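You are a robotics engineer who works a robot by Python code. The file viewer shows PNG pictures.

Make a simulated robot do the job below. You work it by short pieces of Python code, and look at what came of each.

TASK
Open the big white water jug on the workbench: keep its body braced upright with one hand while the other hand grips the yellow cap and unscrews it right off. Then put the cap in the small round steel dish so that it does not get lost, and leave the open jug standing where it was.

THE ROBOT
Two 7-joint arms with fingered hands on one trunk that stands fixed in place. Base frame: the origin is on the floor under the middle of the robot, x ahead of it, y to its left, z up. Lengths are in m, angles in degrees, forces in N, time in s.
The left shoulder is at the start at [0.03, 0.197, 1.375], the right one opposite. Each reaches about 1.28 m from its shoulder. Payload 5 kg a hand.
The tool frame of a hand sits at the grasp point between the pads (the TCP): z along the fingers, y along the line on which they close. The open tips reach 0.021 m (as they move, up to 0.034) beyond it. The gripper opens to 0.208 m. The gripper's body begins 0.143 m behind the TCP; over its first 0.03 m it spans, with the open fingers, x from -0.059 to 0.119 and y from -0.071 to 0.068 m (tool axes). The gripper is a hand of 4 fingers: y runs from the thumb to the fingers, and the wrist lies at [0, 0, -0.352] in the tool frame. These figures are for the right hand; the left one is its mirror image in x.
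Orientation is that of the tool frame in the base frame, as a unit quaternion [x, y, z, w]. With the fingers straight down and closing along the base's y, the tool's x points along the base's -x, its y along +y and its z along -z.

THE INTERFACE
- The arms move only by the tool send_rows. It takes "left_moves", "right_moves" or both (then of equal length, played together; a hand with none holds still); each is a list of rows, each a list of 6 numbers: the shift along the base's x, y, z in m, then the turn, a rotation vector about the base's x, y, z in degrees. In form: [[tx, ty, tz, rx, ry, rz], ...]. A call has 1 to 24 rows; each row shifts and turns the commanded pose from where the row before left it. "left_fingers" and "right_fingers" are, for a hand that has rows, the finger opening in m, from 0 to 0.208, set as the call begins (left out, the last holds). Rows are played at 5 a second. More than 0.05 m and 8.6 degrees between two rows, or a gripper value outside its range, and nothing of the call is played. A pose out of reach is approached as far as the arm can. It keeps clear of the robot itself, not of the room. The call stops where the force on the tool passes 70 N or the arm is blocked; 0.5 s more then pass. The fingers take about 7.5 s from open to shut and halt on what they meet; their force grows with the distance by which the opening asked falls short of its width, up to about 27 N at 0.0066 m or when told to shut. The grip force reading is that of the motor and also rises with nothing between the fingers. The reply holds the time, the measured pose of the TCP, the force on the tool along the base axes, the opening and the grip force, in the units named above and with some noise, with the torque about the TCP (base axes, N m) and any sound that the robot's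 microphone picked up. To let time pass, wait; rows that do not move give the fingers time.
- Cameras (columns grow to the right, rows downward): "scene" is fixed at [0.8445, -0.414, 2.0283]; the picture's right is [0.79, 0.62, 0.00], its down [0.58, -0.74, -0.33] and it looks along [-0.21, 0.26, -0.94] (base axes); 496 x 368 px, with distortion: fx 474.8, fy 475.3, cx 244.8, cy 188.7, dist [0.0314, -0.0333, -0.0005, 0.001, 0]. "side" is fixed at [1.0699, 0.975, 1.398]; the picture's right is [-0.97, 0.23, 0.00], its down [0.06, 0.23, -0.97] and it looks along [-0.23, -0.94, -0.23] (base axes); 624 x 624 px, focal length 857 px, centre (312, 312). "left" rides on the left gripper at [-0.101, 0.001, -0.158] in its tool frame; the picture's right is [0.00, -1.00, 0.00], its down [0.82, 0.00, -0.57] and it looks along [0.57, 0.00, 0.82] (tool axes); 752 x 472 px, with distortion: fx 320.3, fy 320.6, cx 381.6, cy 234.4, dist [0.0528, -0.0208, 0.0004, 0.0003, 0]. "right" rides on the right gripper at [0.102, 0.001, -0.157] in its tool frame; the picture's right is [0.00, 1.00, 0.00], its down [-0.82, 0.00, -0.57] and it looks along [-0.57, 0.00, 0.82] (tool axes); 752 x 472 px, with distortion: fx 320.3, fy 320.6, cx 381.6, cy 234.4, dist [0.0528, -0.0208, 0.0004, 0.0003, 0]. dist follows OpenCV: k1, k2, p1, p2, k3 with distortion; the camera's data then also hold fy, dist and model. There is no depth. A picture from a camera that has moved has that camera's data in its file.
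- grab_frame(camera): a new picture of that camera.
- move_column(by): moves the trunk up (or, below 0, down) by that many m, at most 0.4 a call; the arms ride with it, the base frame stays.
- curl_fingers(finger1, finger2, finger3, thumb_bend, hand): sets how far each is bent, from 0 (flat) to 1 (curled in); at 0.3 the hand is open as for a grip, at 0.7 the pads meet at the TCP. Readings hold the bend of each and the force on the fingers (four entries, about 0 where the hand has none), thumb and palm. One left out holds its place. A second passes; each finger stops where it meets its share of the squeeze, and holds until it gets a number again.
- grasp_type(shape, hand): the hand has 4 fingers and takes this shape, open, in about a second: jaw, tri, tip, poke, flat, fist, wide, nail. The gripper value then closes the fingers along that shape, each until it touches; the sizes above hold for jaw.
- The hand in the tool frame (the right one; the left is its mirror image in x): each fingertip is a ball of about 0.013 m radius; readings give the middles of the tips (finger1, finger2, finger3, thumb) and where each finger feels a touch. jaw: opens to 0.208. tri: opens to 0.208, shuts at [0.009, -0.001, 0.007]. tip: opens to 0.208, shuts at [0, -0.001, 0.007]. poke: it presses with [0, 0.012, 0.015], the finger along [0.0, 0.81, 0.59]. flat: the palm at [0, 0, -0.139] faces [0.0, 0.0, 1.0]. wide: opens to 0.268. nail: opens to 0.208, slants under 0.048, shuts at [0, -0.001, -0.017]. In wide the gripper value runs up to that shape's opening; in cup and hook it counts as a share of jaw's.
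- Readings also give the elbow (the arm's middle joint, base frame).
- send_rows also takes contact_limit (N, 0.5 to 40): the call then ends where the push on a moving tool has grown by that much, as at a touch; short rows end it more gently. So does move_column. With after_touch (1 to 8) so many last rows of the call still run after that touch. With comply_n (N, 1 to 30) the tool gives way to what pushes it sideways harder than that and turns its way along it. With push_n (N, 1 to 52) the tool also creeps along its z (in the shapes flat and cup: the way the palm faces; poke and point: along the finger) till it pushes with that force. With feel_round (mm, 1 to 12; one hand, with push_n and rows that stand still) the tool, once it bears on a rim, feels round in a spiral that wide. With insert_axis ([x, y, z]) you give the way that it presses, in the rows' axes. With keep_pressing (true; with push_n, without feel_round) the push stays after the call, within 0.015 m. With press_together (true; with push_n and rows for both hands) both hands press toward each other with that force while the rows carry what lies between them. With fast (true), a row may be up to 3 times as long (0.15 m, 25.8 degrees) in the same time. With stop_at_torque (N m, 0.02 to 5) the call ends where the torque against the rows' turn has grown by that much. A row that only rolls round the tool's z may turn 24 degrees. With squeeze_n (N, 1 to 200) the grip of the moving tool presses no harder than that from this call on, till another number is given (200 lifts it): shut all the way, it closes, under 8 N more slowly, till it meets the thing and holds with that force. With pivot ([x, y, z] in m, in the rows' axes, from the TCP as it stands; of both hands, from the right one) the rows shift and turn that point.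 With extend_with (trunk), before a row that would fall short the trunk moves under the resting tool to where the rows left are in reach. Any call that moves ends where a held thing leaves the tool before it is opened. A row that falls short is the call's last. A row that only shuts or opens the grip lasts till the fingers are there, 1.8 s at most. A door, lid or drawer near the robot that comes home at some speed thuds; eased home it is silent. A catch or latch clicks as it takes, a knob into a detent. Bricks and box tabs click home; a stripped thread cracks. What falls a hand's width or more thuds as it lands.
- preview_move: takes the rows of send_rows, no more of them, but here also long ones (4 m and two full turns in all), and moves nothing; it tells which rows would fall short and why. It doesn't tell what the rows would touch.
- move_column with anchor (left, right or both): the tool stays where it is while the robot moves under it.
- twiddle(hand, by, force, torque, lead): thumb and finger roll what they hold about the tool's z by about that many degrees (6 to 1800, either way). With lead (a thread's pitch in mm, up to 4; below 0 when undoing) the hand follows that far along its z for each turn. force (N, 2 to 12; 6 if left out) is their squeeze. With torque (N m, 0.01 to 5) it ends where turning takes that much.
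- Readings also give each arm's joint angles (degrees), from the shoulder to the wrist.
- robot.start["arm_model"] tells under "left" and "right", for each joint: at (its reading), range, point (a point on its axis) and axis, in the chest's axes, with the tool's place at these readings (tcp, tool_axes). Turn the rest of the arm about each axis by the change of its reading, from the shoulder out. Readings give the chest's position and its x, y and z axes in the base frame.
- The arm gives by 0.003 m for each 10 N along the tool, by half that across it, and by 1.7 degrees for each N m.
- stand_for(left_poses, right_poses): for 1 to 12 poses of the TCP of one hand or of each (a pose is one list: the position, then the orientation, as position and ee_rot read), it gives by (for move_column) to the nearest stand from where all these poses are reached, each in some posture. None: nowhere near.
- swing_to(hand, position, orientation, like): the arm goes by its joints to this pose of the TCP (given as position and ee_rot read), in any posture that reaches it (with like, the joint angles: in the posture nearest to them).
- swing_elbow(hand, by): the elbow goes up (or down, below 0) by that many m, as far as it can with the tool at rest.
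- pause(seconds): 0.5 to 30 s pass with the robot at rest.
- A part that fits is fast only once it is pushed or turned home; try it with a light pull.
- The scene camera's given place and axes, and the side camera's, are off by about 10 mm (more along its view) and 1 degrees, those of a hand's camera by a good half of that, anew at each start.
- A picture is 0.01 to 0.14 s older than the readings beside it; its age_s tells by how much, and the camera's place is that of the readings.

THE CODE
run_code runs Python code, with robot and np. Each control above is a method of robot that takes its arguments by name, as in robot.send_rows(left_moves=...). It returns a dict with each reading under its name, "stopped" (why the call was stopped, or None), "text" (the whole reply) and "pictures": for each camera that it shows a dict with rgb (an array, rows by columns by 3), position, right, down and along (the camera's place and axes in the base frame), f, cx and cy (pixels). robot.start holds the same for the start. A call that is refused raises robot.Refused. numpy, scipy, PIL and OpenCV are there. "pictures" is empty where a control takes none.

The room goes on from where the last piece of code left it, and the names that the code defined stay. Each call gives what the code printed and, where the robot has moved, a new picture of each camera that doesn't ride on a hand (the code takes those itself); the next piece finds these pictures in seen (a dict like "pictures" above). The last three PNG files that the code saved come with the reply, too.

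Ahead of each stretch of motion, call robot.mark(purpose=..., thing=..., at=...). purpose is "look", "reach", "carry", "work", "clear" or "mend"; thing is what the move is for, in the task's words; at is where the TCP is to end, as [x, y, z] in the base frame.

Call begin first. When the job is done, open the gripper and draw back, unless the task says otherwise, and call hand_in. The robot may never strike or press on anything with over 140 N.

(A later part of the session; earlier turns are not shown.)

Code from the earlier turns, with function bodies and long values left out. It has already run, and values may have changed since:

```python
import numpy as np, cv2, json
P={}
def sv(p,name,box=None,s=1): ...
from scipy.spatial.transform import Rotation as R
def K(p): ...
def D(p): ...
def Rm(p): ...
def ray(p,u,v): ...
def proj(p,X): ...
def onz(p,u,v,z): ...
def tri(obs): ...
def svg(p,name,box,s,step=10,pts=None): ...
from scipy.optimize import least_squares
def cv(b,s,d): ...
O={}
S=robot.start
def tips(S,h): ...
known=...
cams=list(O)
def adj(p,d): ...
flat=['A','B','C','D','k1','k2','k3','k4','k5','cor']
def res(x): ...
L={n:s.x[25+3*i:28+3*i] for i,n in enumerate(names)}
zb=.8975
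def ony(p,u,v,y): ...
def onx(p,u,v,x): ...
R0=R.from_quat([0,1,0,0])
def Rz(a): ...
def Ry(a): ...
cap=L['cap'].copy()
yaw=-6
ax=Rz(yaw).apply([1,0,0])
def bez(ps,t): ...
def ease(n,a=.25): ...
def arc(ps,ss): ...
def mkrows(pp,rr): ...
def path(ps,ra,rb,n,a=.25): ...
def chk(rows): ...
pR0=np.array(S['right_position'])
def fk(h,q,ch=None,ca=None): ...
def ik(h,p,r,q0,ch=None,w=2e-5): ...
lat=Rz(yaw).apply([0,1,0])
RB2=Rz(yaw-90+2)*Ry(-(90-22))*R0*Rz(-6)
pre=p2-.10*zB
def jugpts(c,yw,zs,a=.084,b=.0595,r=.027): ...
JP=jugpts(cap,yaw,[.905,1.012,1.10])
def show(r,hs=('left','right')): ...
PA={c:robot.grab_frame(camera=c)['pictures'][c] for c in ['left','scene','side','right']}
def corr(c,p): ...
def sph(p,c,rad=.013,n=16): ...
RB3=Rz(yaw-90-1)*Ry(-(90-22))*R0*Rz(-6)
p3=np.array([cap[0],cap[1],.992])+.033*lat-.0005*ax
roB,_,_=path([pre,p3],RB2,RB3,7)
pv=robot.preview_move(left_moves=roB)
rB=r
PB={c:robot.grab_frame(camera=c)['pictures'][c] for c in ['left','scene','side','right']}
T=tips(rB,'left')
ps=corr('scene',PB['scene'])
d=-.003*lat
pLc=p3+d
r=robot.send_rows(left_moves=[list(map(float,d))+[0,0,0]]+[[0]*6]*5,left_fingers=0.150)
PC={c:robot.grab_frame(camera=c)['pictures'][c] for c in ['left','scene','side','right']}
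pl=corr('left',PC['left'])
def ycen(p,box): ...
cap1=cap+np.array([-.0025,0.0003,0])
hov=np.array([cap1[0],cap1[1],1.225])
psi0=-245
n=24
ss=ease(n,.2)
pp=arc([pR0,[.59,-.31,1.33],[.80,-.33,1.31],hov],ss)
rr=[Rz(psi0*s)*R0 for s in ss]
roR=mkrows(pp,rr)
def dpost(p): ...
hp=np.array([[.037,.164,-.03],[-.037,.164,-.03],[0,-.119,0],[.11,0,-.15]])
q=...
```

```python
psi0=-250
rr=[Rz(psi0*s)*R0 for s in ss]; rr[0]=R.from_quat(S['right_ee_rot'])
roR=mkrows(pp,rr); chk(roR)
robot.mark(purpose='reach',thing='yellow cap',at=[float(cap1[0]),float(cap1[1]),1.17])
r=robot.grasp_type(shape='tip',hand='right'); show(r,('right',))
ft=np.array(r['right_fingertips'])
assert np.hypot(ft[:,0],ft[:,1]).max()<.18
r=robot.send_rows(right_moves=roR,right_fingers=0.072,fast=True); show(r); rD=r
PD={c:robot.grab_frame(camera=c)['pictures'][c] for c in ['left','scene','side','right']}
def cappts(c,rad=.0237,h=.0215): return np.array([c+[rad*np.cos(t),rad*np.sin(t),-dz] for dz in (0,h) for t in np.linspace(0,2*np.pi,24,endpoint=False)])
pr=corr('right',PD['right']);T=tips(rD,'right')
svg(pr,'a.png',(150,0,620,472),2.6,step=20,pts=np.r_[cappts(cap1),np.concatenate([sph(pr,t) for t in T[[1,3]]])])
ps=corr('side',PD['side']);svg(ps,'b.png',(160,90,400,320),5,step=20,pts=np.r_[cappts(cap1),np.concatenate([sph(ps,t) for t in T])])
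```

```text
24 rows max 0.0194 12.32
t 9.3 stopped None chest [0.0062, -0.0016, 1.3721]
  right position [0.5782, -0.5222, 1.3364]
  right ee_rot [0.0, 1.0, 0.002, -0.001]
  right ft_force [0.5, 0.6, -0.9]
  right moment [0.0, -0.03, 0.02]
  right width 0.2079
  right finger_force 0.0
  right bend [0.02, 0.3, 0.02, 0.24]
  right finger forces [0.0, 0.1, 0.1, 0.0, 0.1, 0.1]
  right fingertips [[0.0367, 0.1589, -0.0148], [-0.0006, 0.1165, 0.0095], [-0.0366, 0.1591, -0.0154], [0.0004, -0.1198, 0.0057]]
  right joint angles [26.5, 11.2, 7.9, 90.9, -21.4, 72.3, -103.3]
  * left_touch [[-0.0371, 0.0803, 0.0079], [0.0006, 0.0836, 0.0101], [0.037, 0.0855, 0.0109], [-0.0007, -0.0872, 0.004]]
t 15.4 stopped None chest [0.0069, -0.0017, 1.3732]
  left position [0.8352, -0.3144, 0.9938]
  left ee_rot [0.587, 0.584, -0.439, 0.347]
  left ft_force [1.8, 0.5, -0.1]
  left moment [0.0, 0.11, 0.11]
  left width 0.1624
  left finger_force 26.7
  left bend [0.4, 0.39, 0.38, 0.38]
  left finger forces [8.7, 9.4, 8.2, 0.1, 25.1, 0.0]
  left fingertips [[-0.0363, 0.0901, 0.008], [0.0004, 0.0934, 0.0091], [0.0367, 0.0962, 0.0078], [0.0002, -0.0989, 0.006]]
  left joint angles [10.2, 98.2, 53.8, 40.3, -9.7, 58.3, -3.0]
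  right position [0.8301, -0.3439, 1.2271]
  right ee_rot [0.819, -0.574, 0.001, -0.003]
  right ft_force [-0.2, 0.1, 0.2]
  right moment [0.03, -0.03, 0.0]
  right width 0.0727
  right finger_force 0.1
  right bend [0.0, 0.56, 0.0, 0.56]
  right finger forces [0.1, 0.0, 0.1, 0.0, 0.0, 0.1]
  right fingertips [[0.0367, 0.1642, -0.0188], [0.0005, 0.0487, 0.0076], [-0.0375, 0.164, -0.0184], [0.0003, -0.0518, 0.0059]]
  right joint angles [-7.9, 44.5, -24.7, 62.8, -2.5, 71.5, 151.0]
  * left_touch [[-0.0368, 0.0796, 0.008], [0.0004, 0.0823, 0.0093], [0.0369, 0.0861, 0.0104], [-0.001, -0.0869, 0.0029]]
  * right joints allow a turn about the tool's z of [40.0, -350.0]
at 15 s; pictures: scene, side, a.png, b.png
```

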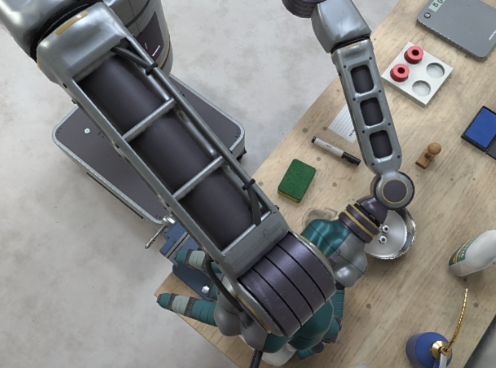

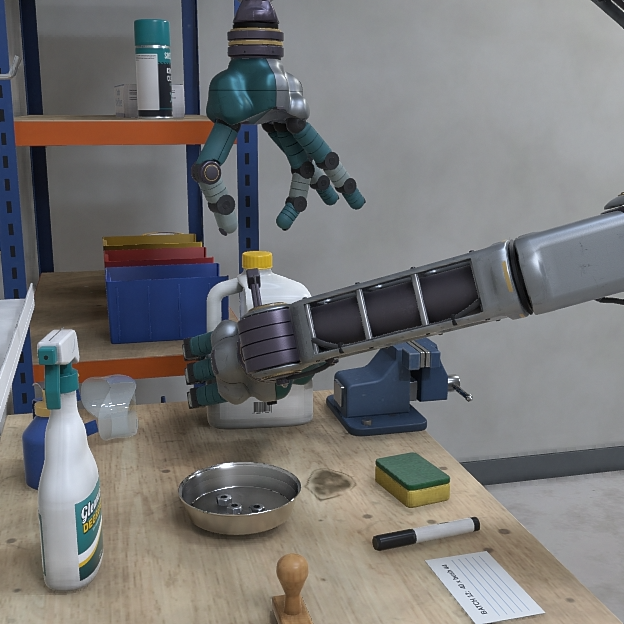

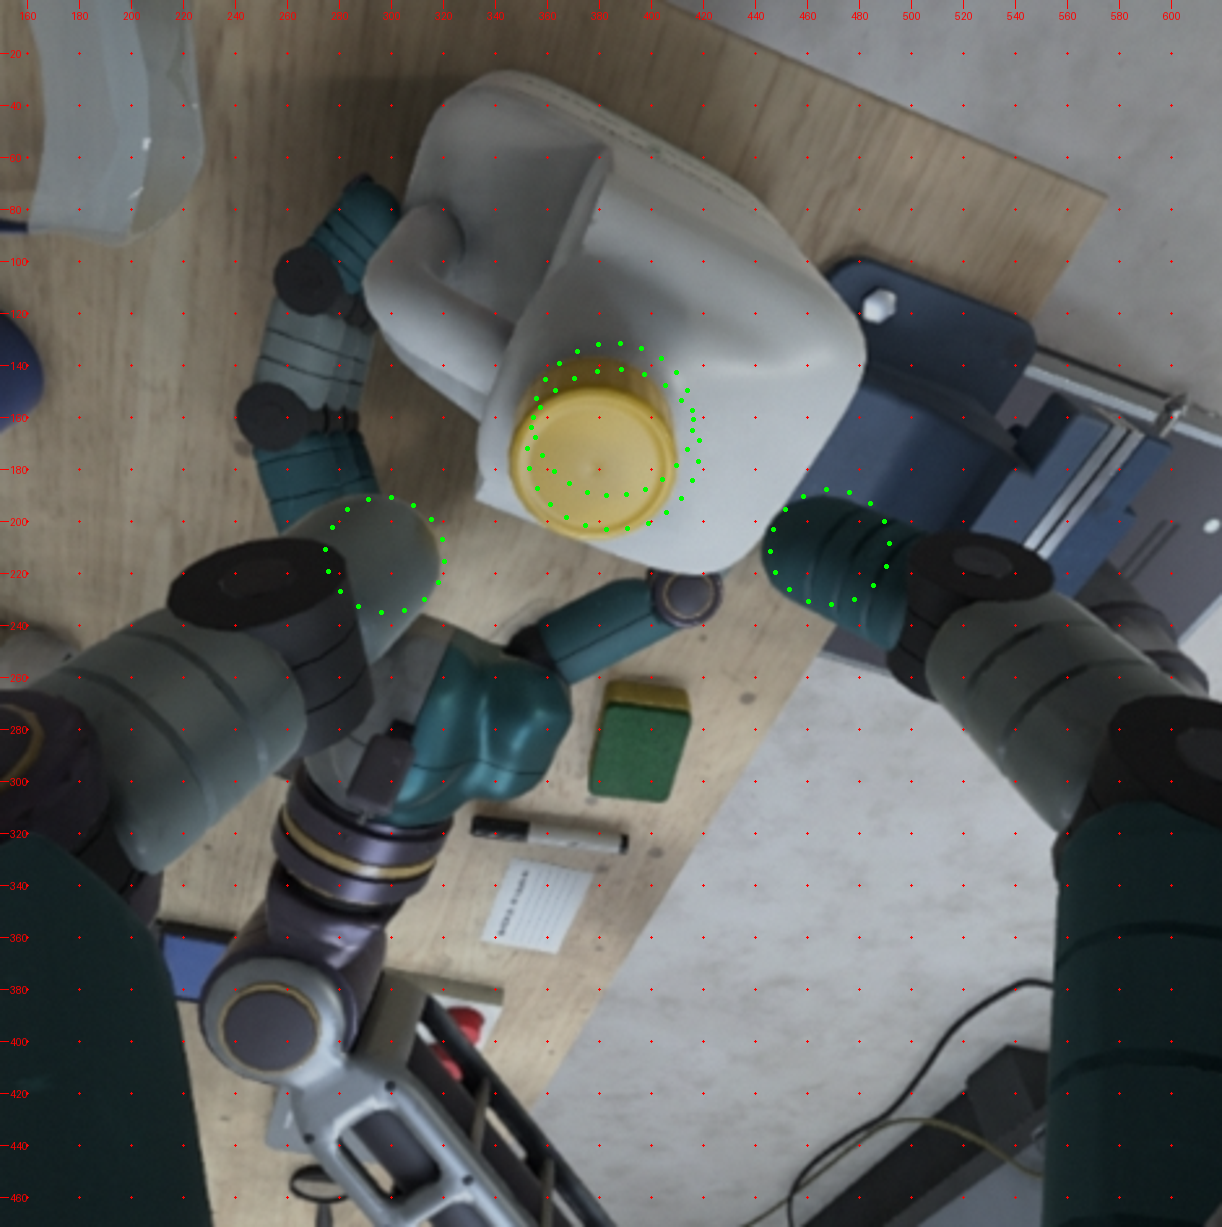

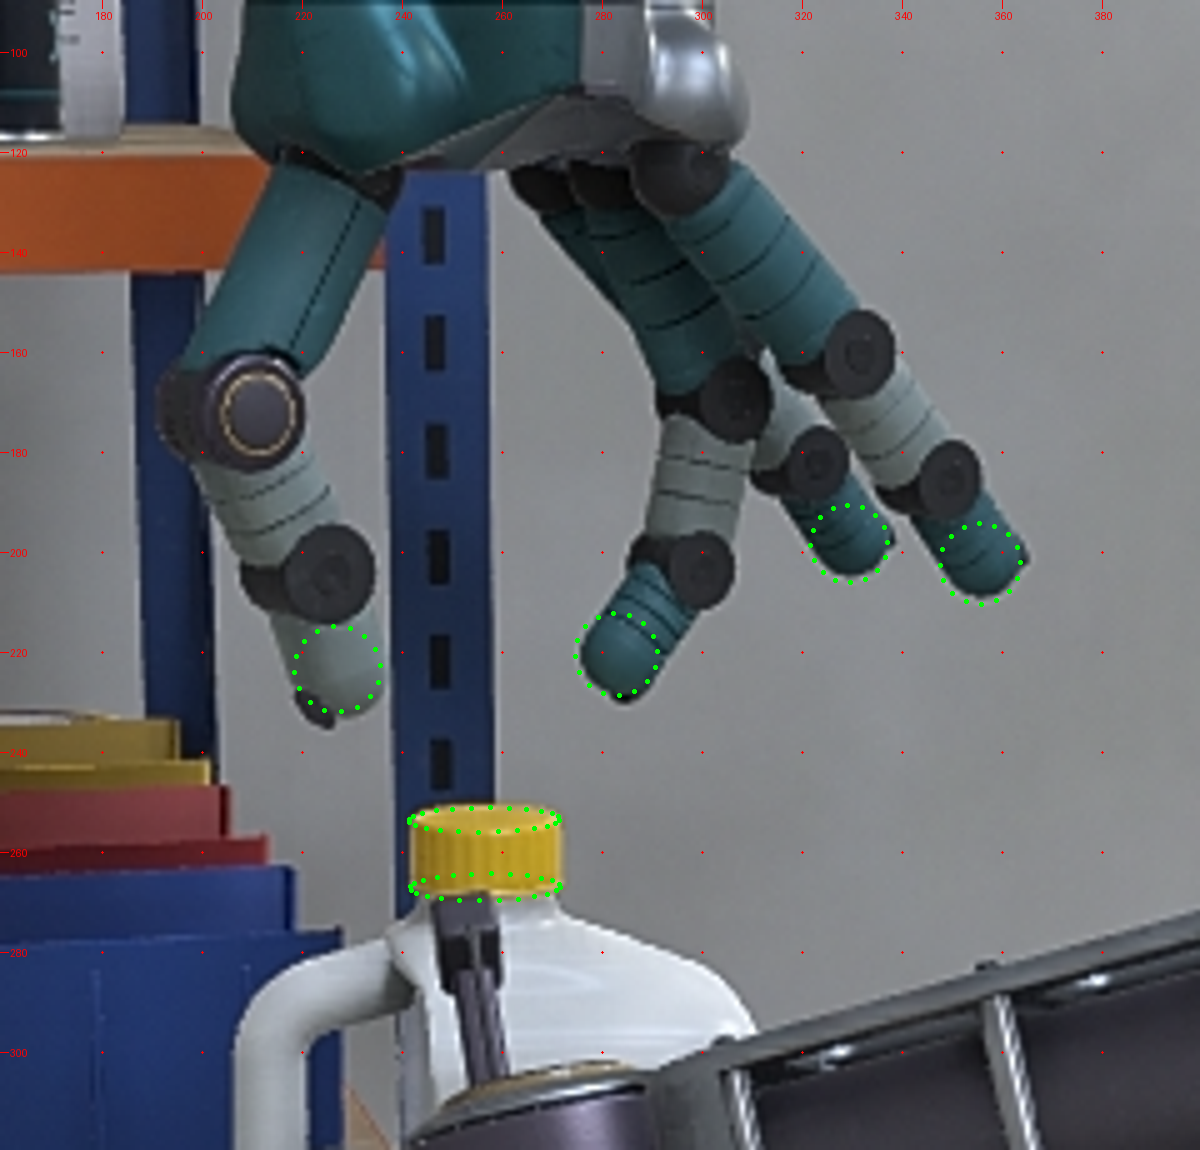

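```python
def avgpic(c,n=6):
    ps=[robot.grab_frame(camera=c)['pictures'][c] for _ in range(n)]
    q=dict(ps[0]); q['rgb']=np.mean([np.asarray(p['rgb'],float) for p in ps],0)
    for a in ['position','right','down','along']: q[a]=np.mean([p[a] for p in ps],0)
    print(c,np.std([p['position'] for p in ps],0),np.std([p['along'] for p in ps],0))
    return q
PDr=avgpic('right'); PDs=avgpic('side')
print(PDr['position'],PDr['along'],PD['right']['position'],PD['right']['along'])
rD_=R.from_quat(rD['right_ee_rot']); print(rD_.inv().apply(PDr['position']-rD['right_position']),rD_.inv().apply(PDr['along']),rD_.inv().apply(PDr['right']))
r0_=R.from_quat(S['right_ee_rot']); print(r0_.inv().apply(P['right']['position']-S['right_position']),r0_.inv().apply(P['right']['along']),r0_.inv().apply(P['right']['right']))
svg(PDr,'a.png',(260,110,510,250),6,step=10)
svg(PDr,'b.png',(320,60,620,380),4,step=20)
svg(PDs,'c.png',(200,185,370,280),8,step=10)
```

```text
right [0. 0. 0.] [0. 0. 0.]
side [0. 0. 0.] [0. 0. 0.]
[ 0.8635 -0.4394  1.3838] [-0.1896  0.5431 -0.8179] [ 0.8635 -0.4394  1.3838] [-0.1896  0.5431 -0.8179]
[ 0.10088209  0.0002391  -0.15688673] [-0.57372271 -0.00212585  0.81896515] [-0.00288011  1.00004971  0.00064441]
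[ 0.1000148   0.0017148  -0.15729717] [-0.57294045 -0.00324045  0.81965092] [-0.00360079  0.99999921  0.0013928 ]
at 15 s; pictures: a.png, b.png, c.png
```

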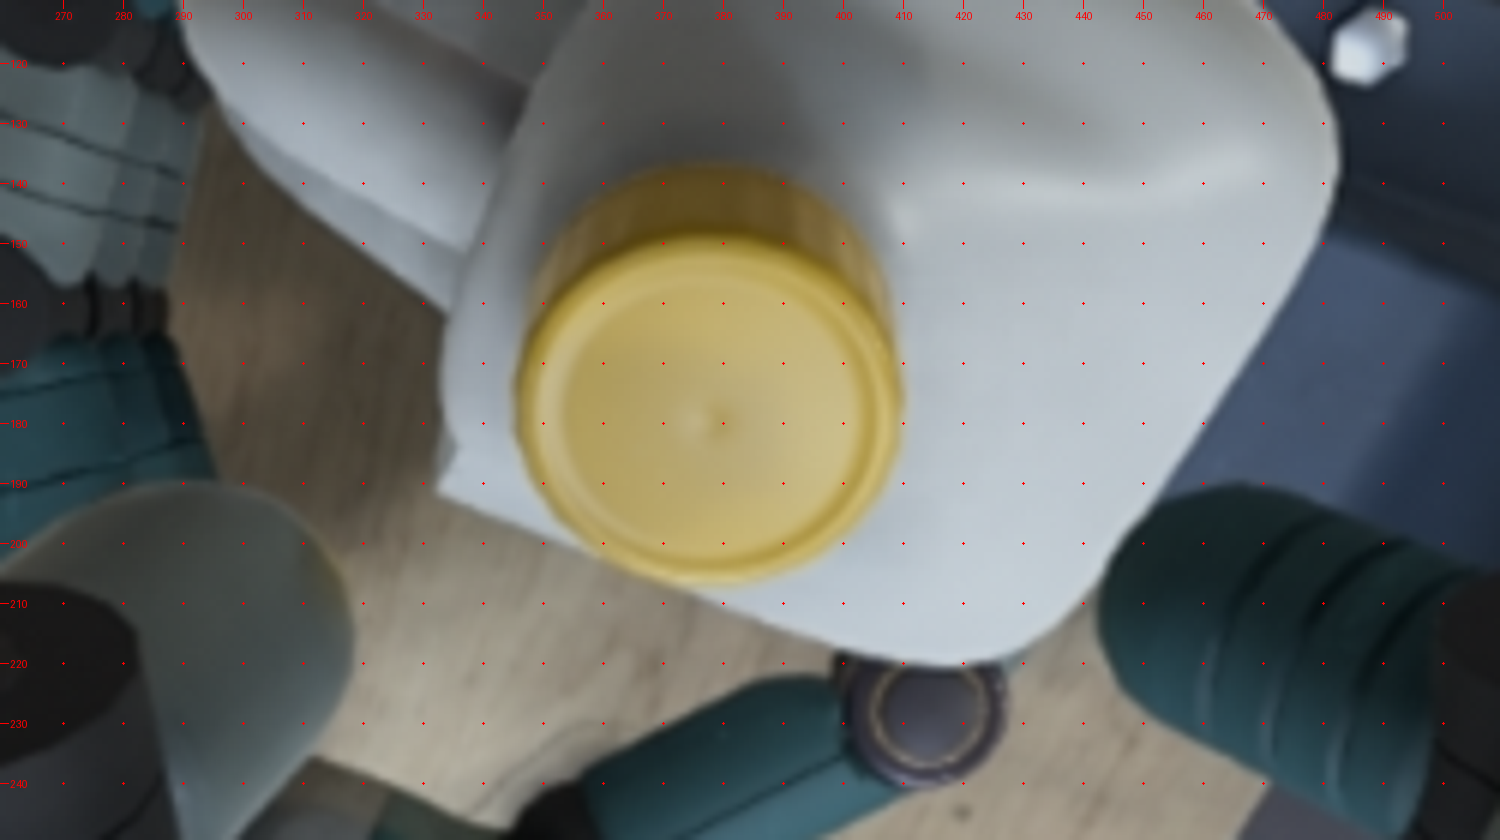

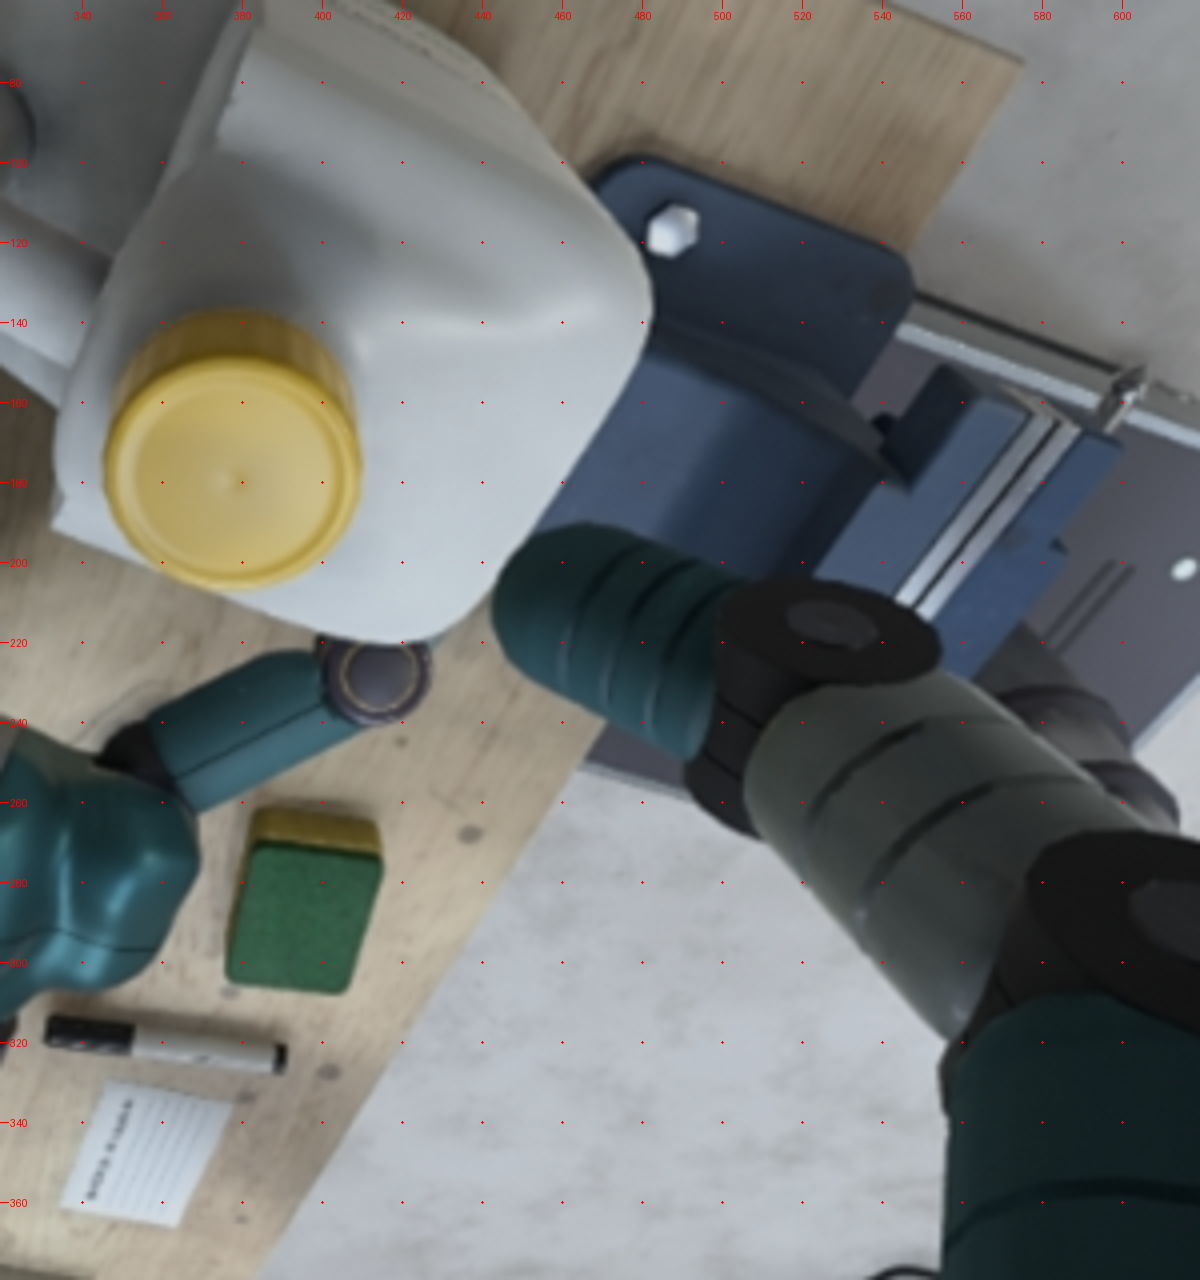

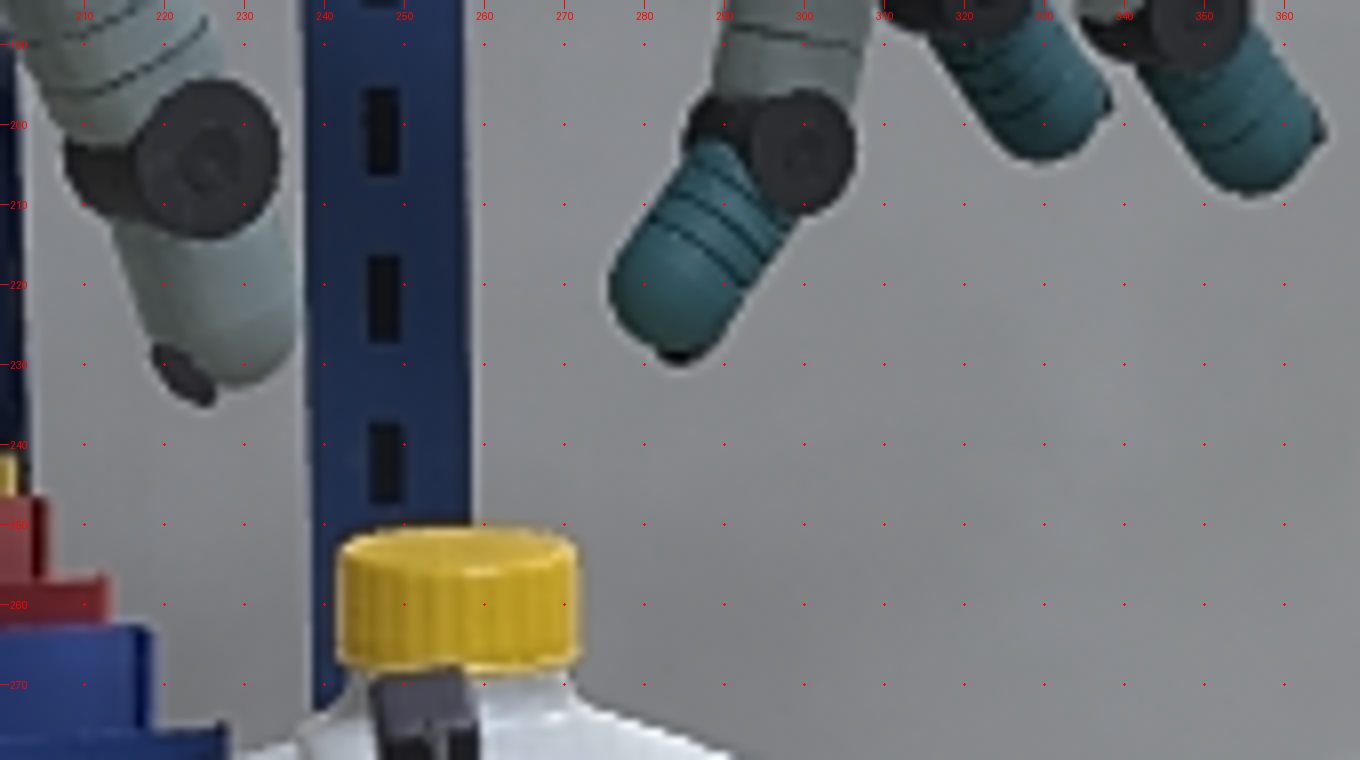

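```python
views=[(c,P[c],dict(O[c])) for c in cams]
oD=cv((320,60),4,dict(b2=(675,229),cor=(1025,62),k2=(470,834),k1=(329,1072),k3=(230,992),C=(107,1081),D=(232,1103),A=(177,1228),B=(61,1206),j2=(1060,421)))
oD['cap1']=(377.6,178.4)
views.append(('right',PDr,oD))
views.append(('left',PA['left'],cv((100,0),2.4,dict(b1=(1085,711),cor=(1106,370),j2=(1358,264)))))
views.append(('side',PDs,dict(cap1=(256.7,253.3))))
views.append(('scene',PC['scene'],dict(cap1=(268.6,314.8))))
TD=tips(rD,'right')
kn=[(1,X,uv,1.5) for c,X,uv in known]+[(6,TD[3],(227.4,223.8),.8),(6,TD[1],(283.3,220.7),.8),(6,TD[0],(329.6,196.8),1),(6,TD[2],(356,201),1),(4,TD[3],(294.3,214),2),(4,TD[1],(466.3,212),2)]
nm=sorted({k for v in views for k in v[2]})
L0=dict(L);L0['cap1']=cap1
def adjc(p,d): M=Rm(p); return adj(p,np.r_[M@d[:3],M@d[3:]])
nv=len(views)
def unpack(x):
    M={c:x[6*i:6*i+6] for i,c in enumerate(cams)}
    V=x[25:25+6*nv].reshape(nv,6); X={n:x[25+6*nv+3*i:28+6*nv+3*i] for i,n in enumerate(nm)}
    return M,V,X,[adjc(p,M[c]+V[i]) for i,(c,p,o) in enumerate(views)]
def res2(x):
    M,V,X,QQ=unpack(x);out=[]
    for c in cams:
        k=1 if c in('scene','side') else .55
        out+=list(M[c][:3]/(0.007*k))+list(M[c][3:]/(np.radians(.65)*k))
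    for i,(c,p,o) in enumerate(views):
        k=.02 if c in('scene','side') else 1
        out+=list(V[i,:3]/(0.001*k))+list(V[i,3:]/(np.radians(.15)*k))
        ks=list(o); out+=list(((proj(QQ[i],np.array([X[n] for n in ks]))-np.array([o[n] for n in ks]))/.5).ravel())
    for i,Xk,uv,sg in kn: out+=list((proj(QQ[i],Xk)[0]-uv)/sg)
    for n in flat: out.append((X[n][2]-x[24])/.0007)
    return np.array(out)
x0=np.r_[np.zeros(24),zb,np.zeros(6*nv),np.concatenate([L0[n] for n in nm])]
s2=least_squares(res2,x0,loss='soft_l1',x_scale=.003); print(s2.cost,len(s2.fun),s2.x[24])
MM,VV,L2,QQ=unpack(s2.x); sd=np.sqrt(np.diag(np.linalg.inv(s2.jac.T@s2.jac)))
for c in cams: print(c,MM[c][:3].round(4),np.degrees(MM[c][3:]).round(2))
for n in ['cap','cap1','n1','n2','n3']: i=nm.index(n); print(n,L2[n].round(4),sd[25+6*nv+3*i:28+6*nv+3*i].round(4))
for i,Xk,uv,sg in kn: print((proj(QQ[i],Xk)[0]-uv).round(1),end=' ')
for i in (4,6,7): print((proj(QQ[i],L2['cap1'])[0]-views[i][2]['cap1']).round(2))
svg(QQ[4],'a.png',(260,110,510,250),5,step=10,pts=np.r_[cappts(L2['cap1'],.0235),np.concatenate([sph(QQ[4],t) for t in TD[[1,3]]])])
print(hov,rD['right_position'])
```

```text
39.38202378765369 258 0.898801870214495
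scene [-0.0037 -0.0055 -0.0059] [-0.67 -0.3  -0.23]
side [-0.0021  0.0049  0.0037] [0.24 0.5  0.13]
right [-0.0011  0.0014  0.0047] [0.04 0.2  0.67]
left [-0.0061 -0.0014  0.0014] [ 0.19 -0.6  -0.22]
cap [ 0.8345 -0.3431  1.1703] [0.0009 0.0012 0.0011]
cap1 [ 0.8325 -0.3422  1.1709] [0.0008 0.0009 0.001 ]
n1 [0.9028 0.0213 0.9203] [0.0014 0.0018 0.0016]
n2 [0.9292 0.0119 0.9204] [0.0015 0.0018 0.0016]
n3 [ 0.9383 -0.0146  0.9206] [0.0014 0.0018 0.0016]
[ 0.1 -0.5] [0.3 0.1] [-0.9 -0.1] [-0.   0.4] [0.1 0.6] [-0.   1.2] [ 0.4 -0. ] [ 0.3 -0.4] [ 0.  -0.5] [0.  1.2] [-0.1  1. ] [-1.7  1.3] [-0.9 -1.2] [ 0.09 -0.05]
[-0.43 -0.02]
[-0.   -0.36]
[ 0.83070653 -0.34508418  1.225     ] [0.8301, -0.3439, 1.2271]
at 15 s; pictures: a.png
```

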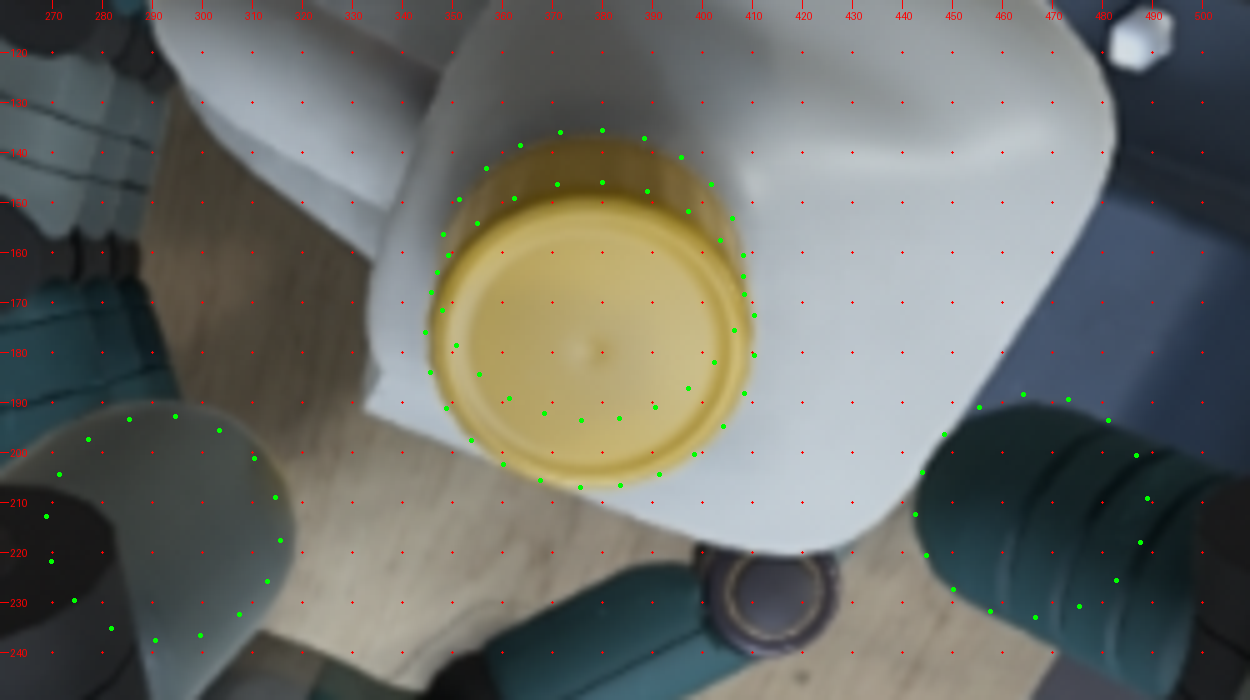

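```python
capc=L2['cap1'].copy()
tg=np.array([capc[0],capc[1]+.0002,1.169])
d=tg-np.array(rD['right_position'])
ro,_,_=path([np.zeros(3),d],R0,R0,5)
robot.mark(purpose='reach',thing='yellow cap',at=[float(x) for x in tg])
r=robot.send_rows(right_moves=ro,right_fingers=0.062); show(r,('right',)); rE=r
def cam(c): return adjc(robot.grab_frame(camera=c)['pictures'][c],MM[c])
pr=cam('right');ps=cam('side');T=tips(r,'right')
tcp=np.array(r['right_position'])
svg(pr,'a.png',(260,130,510,300),5,step=10,pts=np.r_[cappts(np.array([tcp[0],tcp[1],capc[2]]),.0235),np.concatenate([sph(pr,t) for t in T[[1,3]]])])
svg(ps,'b.png',(190,170,380,320),6,step=20)
PE=pr
```

```text
t 17.4 stopped None chest [0.0071, -0.0019, 1.3732]
  right position [0.8327, -0.3424, 1.1698]
  right ee_rot [0.819, -0.574, -0.001, -0.002]
  right ft_force [-0.3, 0.6, 0.2]
  right moment [0.03, 0.01, 0.0]
  right width 0.0606
  right finger_force 0.0
  right bend [0.0, 0.58, 0.0, 0.58]
  right finger forces [0.0, 0.0, 0.0, 0.0, 0.1, 0.1]
  right fingertips [[0.0368, 0.1645, -0.0201], [-0.0001, 0.0435, 0.0072], [-0.0367, 0.1639, -0.0202], [-0.0003, -0.0465, 0.0056]]
  right joint angles [-6.9, 47.1, -24.7, 65.4, -1.7, 66.3, 150.7]
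  * left_touch [[-0.0371, 0.0806, 0.0087], [0.0014, 0.0833, 0.0091], [0.0363, 0.0853, 0.0115], [-0.0011, -0.0875, 0.0026]]
  * right joints allow a turn about the tool's z of [40.0, -350.0]
at 17 s; pictures: scene, side, a.png, b.png
```

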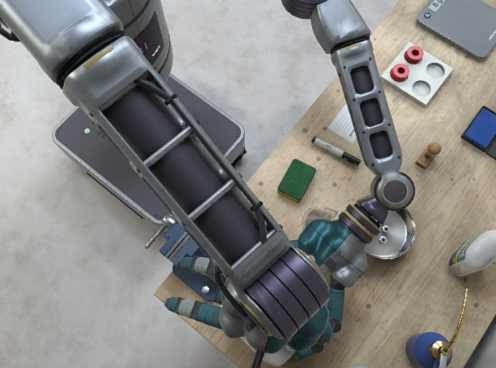

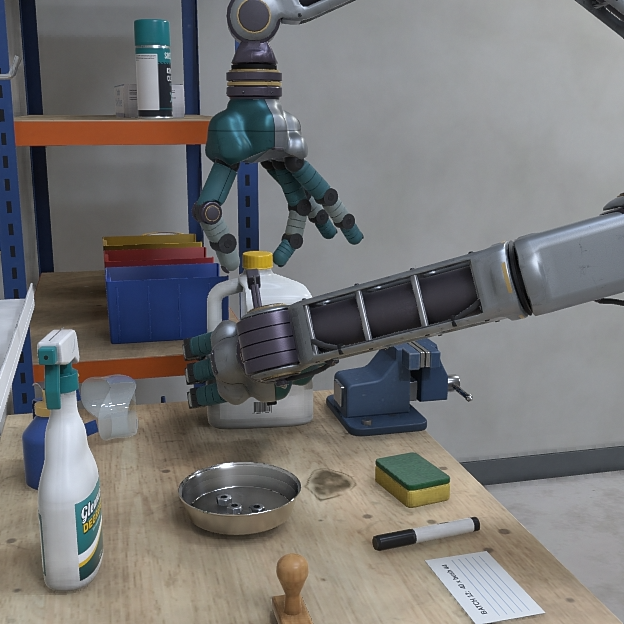

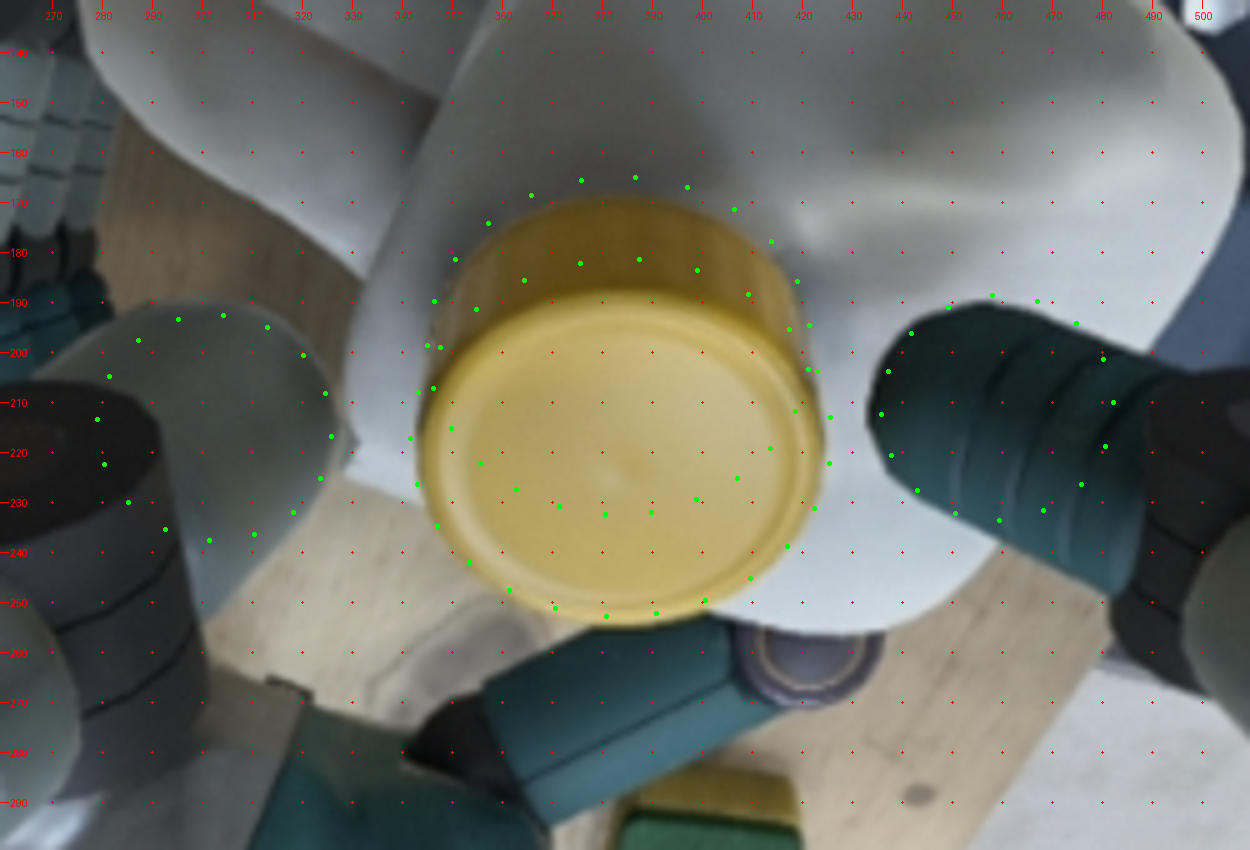

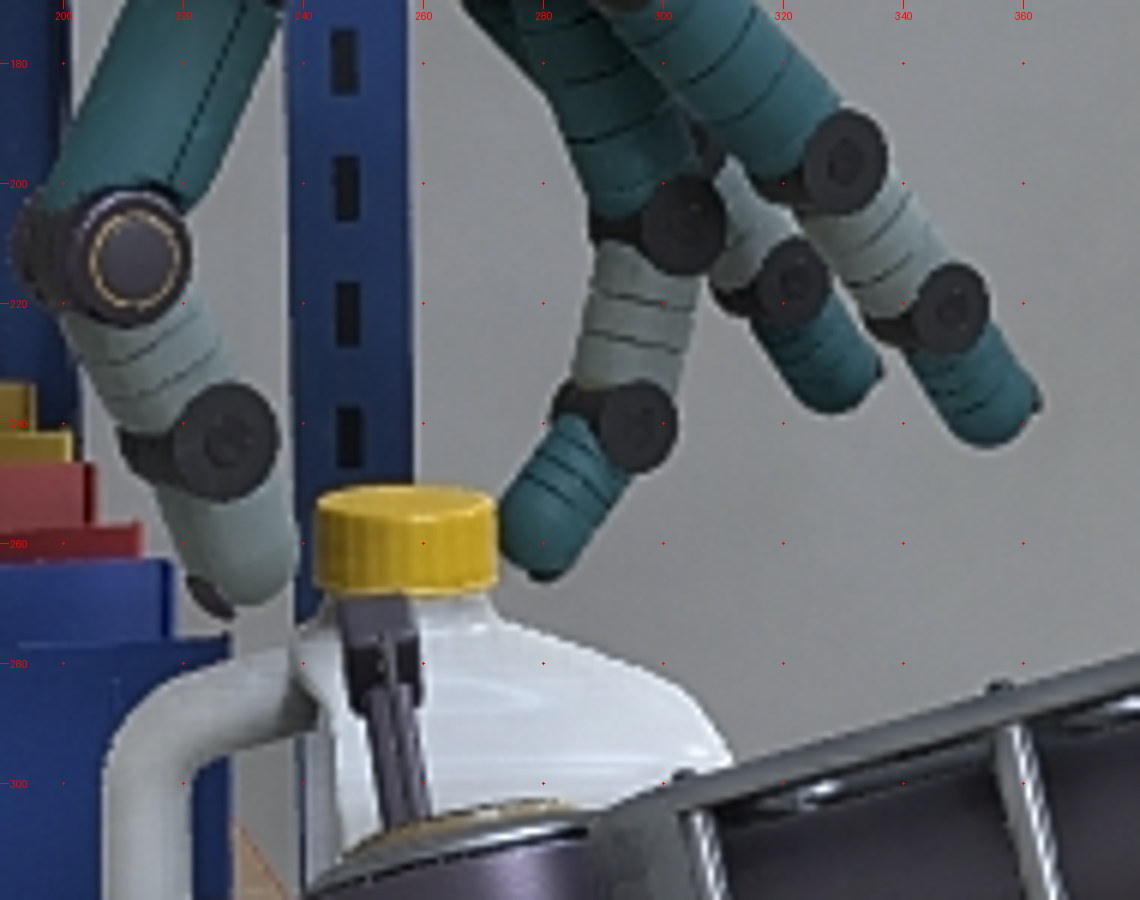

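```python
r=robot.send_rows(right_moves=[[-.0011,.0009,-.0008,0,0,0]]+[[0]*6]*4,right_fingers=0.03); show(r); rF=r
pr=cam('right');ps=cam('side');T=tips(r,'right')
tcp=np.array(r['right_position'])
svg(pr,'a.png',(260,130,510,300),5,step=10,pts=np.r_[cappts(np.array([tcp[0],tcp[1],capc[2]]),.023)])
PF=pr
```

```text
t 19.3 stopped None chest [0.0071, -0.0024, 1.3729]
  left position [0.8349, -0.3146, 0.9938]
  left ee_rot [0.59, 0.582, -0.44, 0.346]
  left ft_force [0.6, -1.2, 1.5]
  left moment [0.07, 0.07, 0.11]
  left width 0.1619
  left finger_force 27.1
  left bend [0.4, 0.39, 0.38, 0.38]
  left finger forces [7.9, 8.8, 8.1, 0.0, 24.2, 0.0]
  left fingertips [[-0.0363, 0.0901, 0.008], [0.0004, 0.0934, 0.0091], [0.0372, 0.0956, 0.0077], [0.0002, -0.0989, 0.006]]
  left joint angles [10.1, 98.3, 54.0, 39.9, -9.7, 58.8, -3.4]
  right position [0.8305, -0.3406, 1.1659]
  right ee_rot [0.819, -0.574, -0.001, -0.002]
  right ft_force [-0.4, 0.9, -3.1]
  right moment [0.0, 0.05, -0.05]
  right width 0.0425
  right finger_force 26.6
  right bend [0.24, 0.62, 0.24, 0.62]
  right finger forces [0.0, 23.9, 0.0, 0.0, 24.1, 0.1]
  right fingertips [[0.0362, 0.1261, 0.0063], [-0.0006, 0.034, 0.0076], [-0.0376, 0.1263, 0.0053], [0.0004, -0.036, 0.0044]]
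  right joint angles [-7.1, 47.0, -24.8, 66.0, -1.8, 66.0, 150.9]
  * left_mean force [1.37, -1.1, 0.01]
  * left_touch [[-0.0366, 0.0799, 0.0072], [0.0013, 0.0834, 0.009], [0.037, 0.0862, 0.0114], [-0.0002, -0.0866, 0.0034]]
  * right_mean force [-0.06, 0.73, -0.2]
  * right_touch [None, [0.0, 0.0237, 0.0073], None, [0.0008, -0.0232, 0.0057]]
  * right joints allow a turn about the tool's z of [50.0, -350.0]
at 19 s; pictures: scene, side, a.png
```

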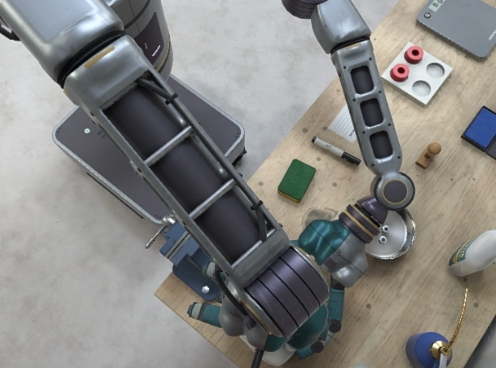

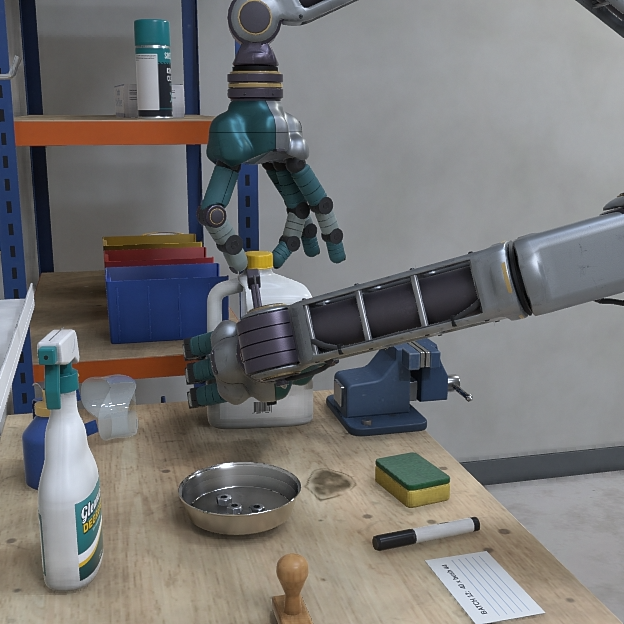

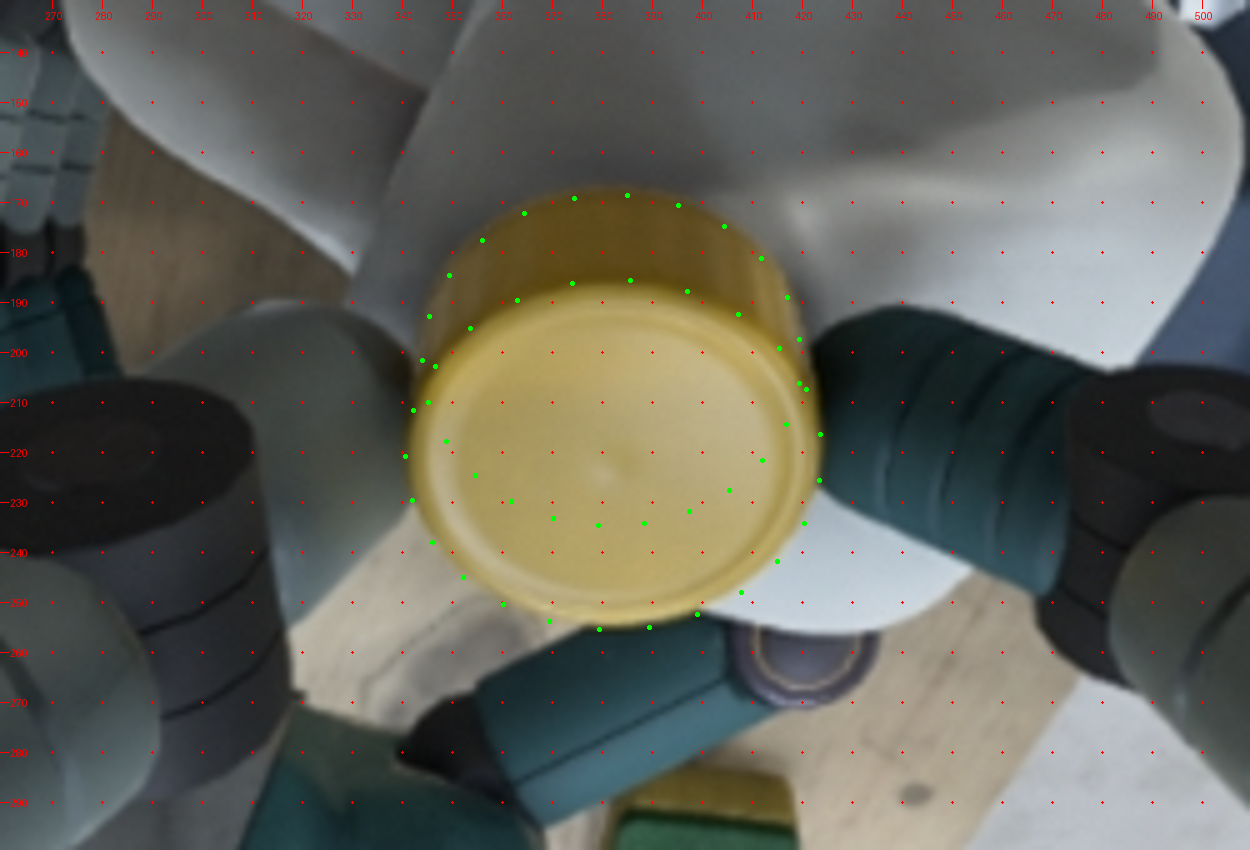

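```python
def turnrows(angs,pitch=.0035,d=(0,0,0)):
    tot=sum(angs); return [[d[0]*a/tot,d[1]*a/tot,pitch*a/360+d[2]*a/tot,0,0,a] for a in angs]
angs=[2,4,6,8,8.5,8.5,8.5,8.5,6]
robot.mark(purpose='work',thing='yellow cap',at=[.831,-.341,1.171])
r=robot.send_rows(right_moves=turnrows(angs)); show(r); rG=r
psi=psi0+sum(angs)
pr=cam('right');ps=cam('side')
svg(pr,'a.png',(260,130,510,300),5,step=10)
svg(ps,'b.png',(190,170,380,320),6,step=20)
PG=pr
lc=np.array(r['left_position'])+R.from_quat(r['left_ee_rot']).apply([[-.101,0,-.158],[-.119,0,-.15]]); print(lc)
print([ony(ps,255,268,y).round(3) for y in (-.20,-.22,-.24)])
```

```text
t 21.5 stopped None chest [0.007, -0.0027, 1.3731]
  left position [0.8353, -0.3143, 0.994]
  left ee_rot [0.589, 0.583, -0.44, 0.347]
  left ft_force [1.8, -1.1, -0.3]
  left moment [0.14, 0.21, 0.08]
  left width 0.1618
  left finger_force 26.5
  left bend [0.4, 0.39, 0.38, 0.38]
  left finger forces [8.5, 9.4, 8.2, 0.0, 23.8, 0.0]
  left fingertips [[-0.0363, 0.0901, 0.008], [0.0004, 0.0934, 0.0091], [0.0372, 0.0956, 0.0077], [0.0002, -0.0989, 0.006]]
  left joint angles [10.1, 98.2, 53.9, 39.9, -9.7, 58.7, -3.2]
  right position [0.8301, -0.3412, 1.1685]
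  right ee_rot [0.997, -0.083, -0.003, 0.0]
  right ft_force [-2.6, 1.8, -5.2]
  right moment [0.01, 0.07, -0.01]
  right width 0.0425
  right finger_force 27.5
  right bend [0.25, 0.62, 0.25, 0.62]
  right finger forces [0.1, 24.3, 0.1, 0.0, 25.1, 0.1]
  right fingertips [[0.0375, 0.1248, 0.0063], [-0.0006, 0.034, 0.0076], [-0.037, 0.1249, 0.0065], [0.0004, -0.036, 0.0044]]
  right joint angles [-0.2, 45.5, -11.4, 65.5, -12.8, 67.2, 96.6]
  * left_touch [[-0.0369, 0.0798, 0.008], [0.0006, 0.0827, 0.0091], [0.0371, 0.0842, 0.0109], [-0.0018, -0.0872, 0.0026]]
  * right_touch [None, [0.0005, 0.0238, 0.008], None, [0.0007, -0.0232, 0.0047]]
  * right joints allow a turn about the tool's z of [100.0, -290.0]
[[ 0.85992933 -0.20726513  1.1459932 ]
 [ 0.86021022 -0.22149337  1.15961223]]
[array([ 0.861, -0.2  ,  1.174]), array([ 0.857, -0.22 ,  1.17 ]), array([ 0.853, -0.24 ,  1.167])]
at 22 s; pictures: scene, side, a.png, b.png
```

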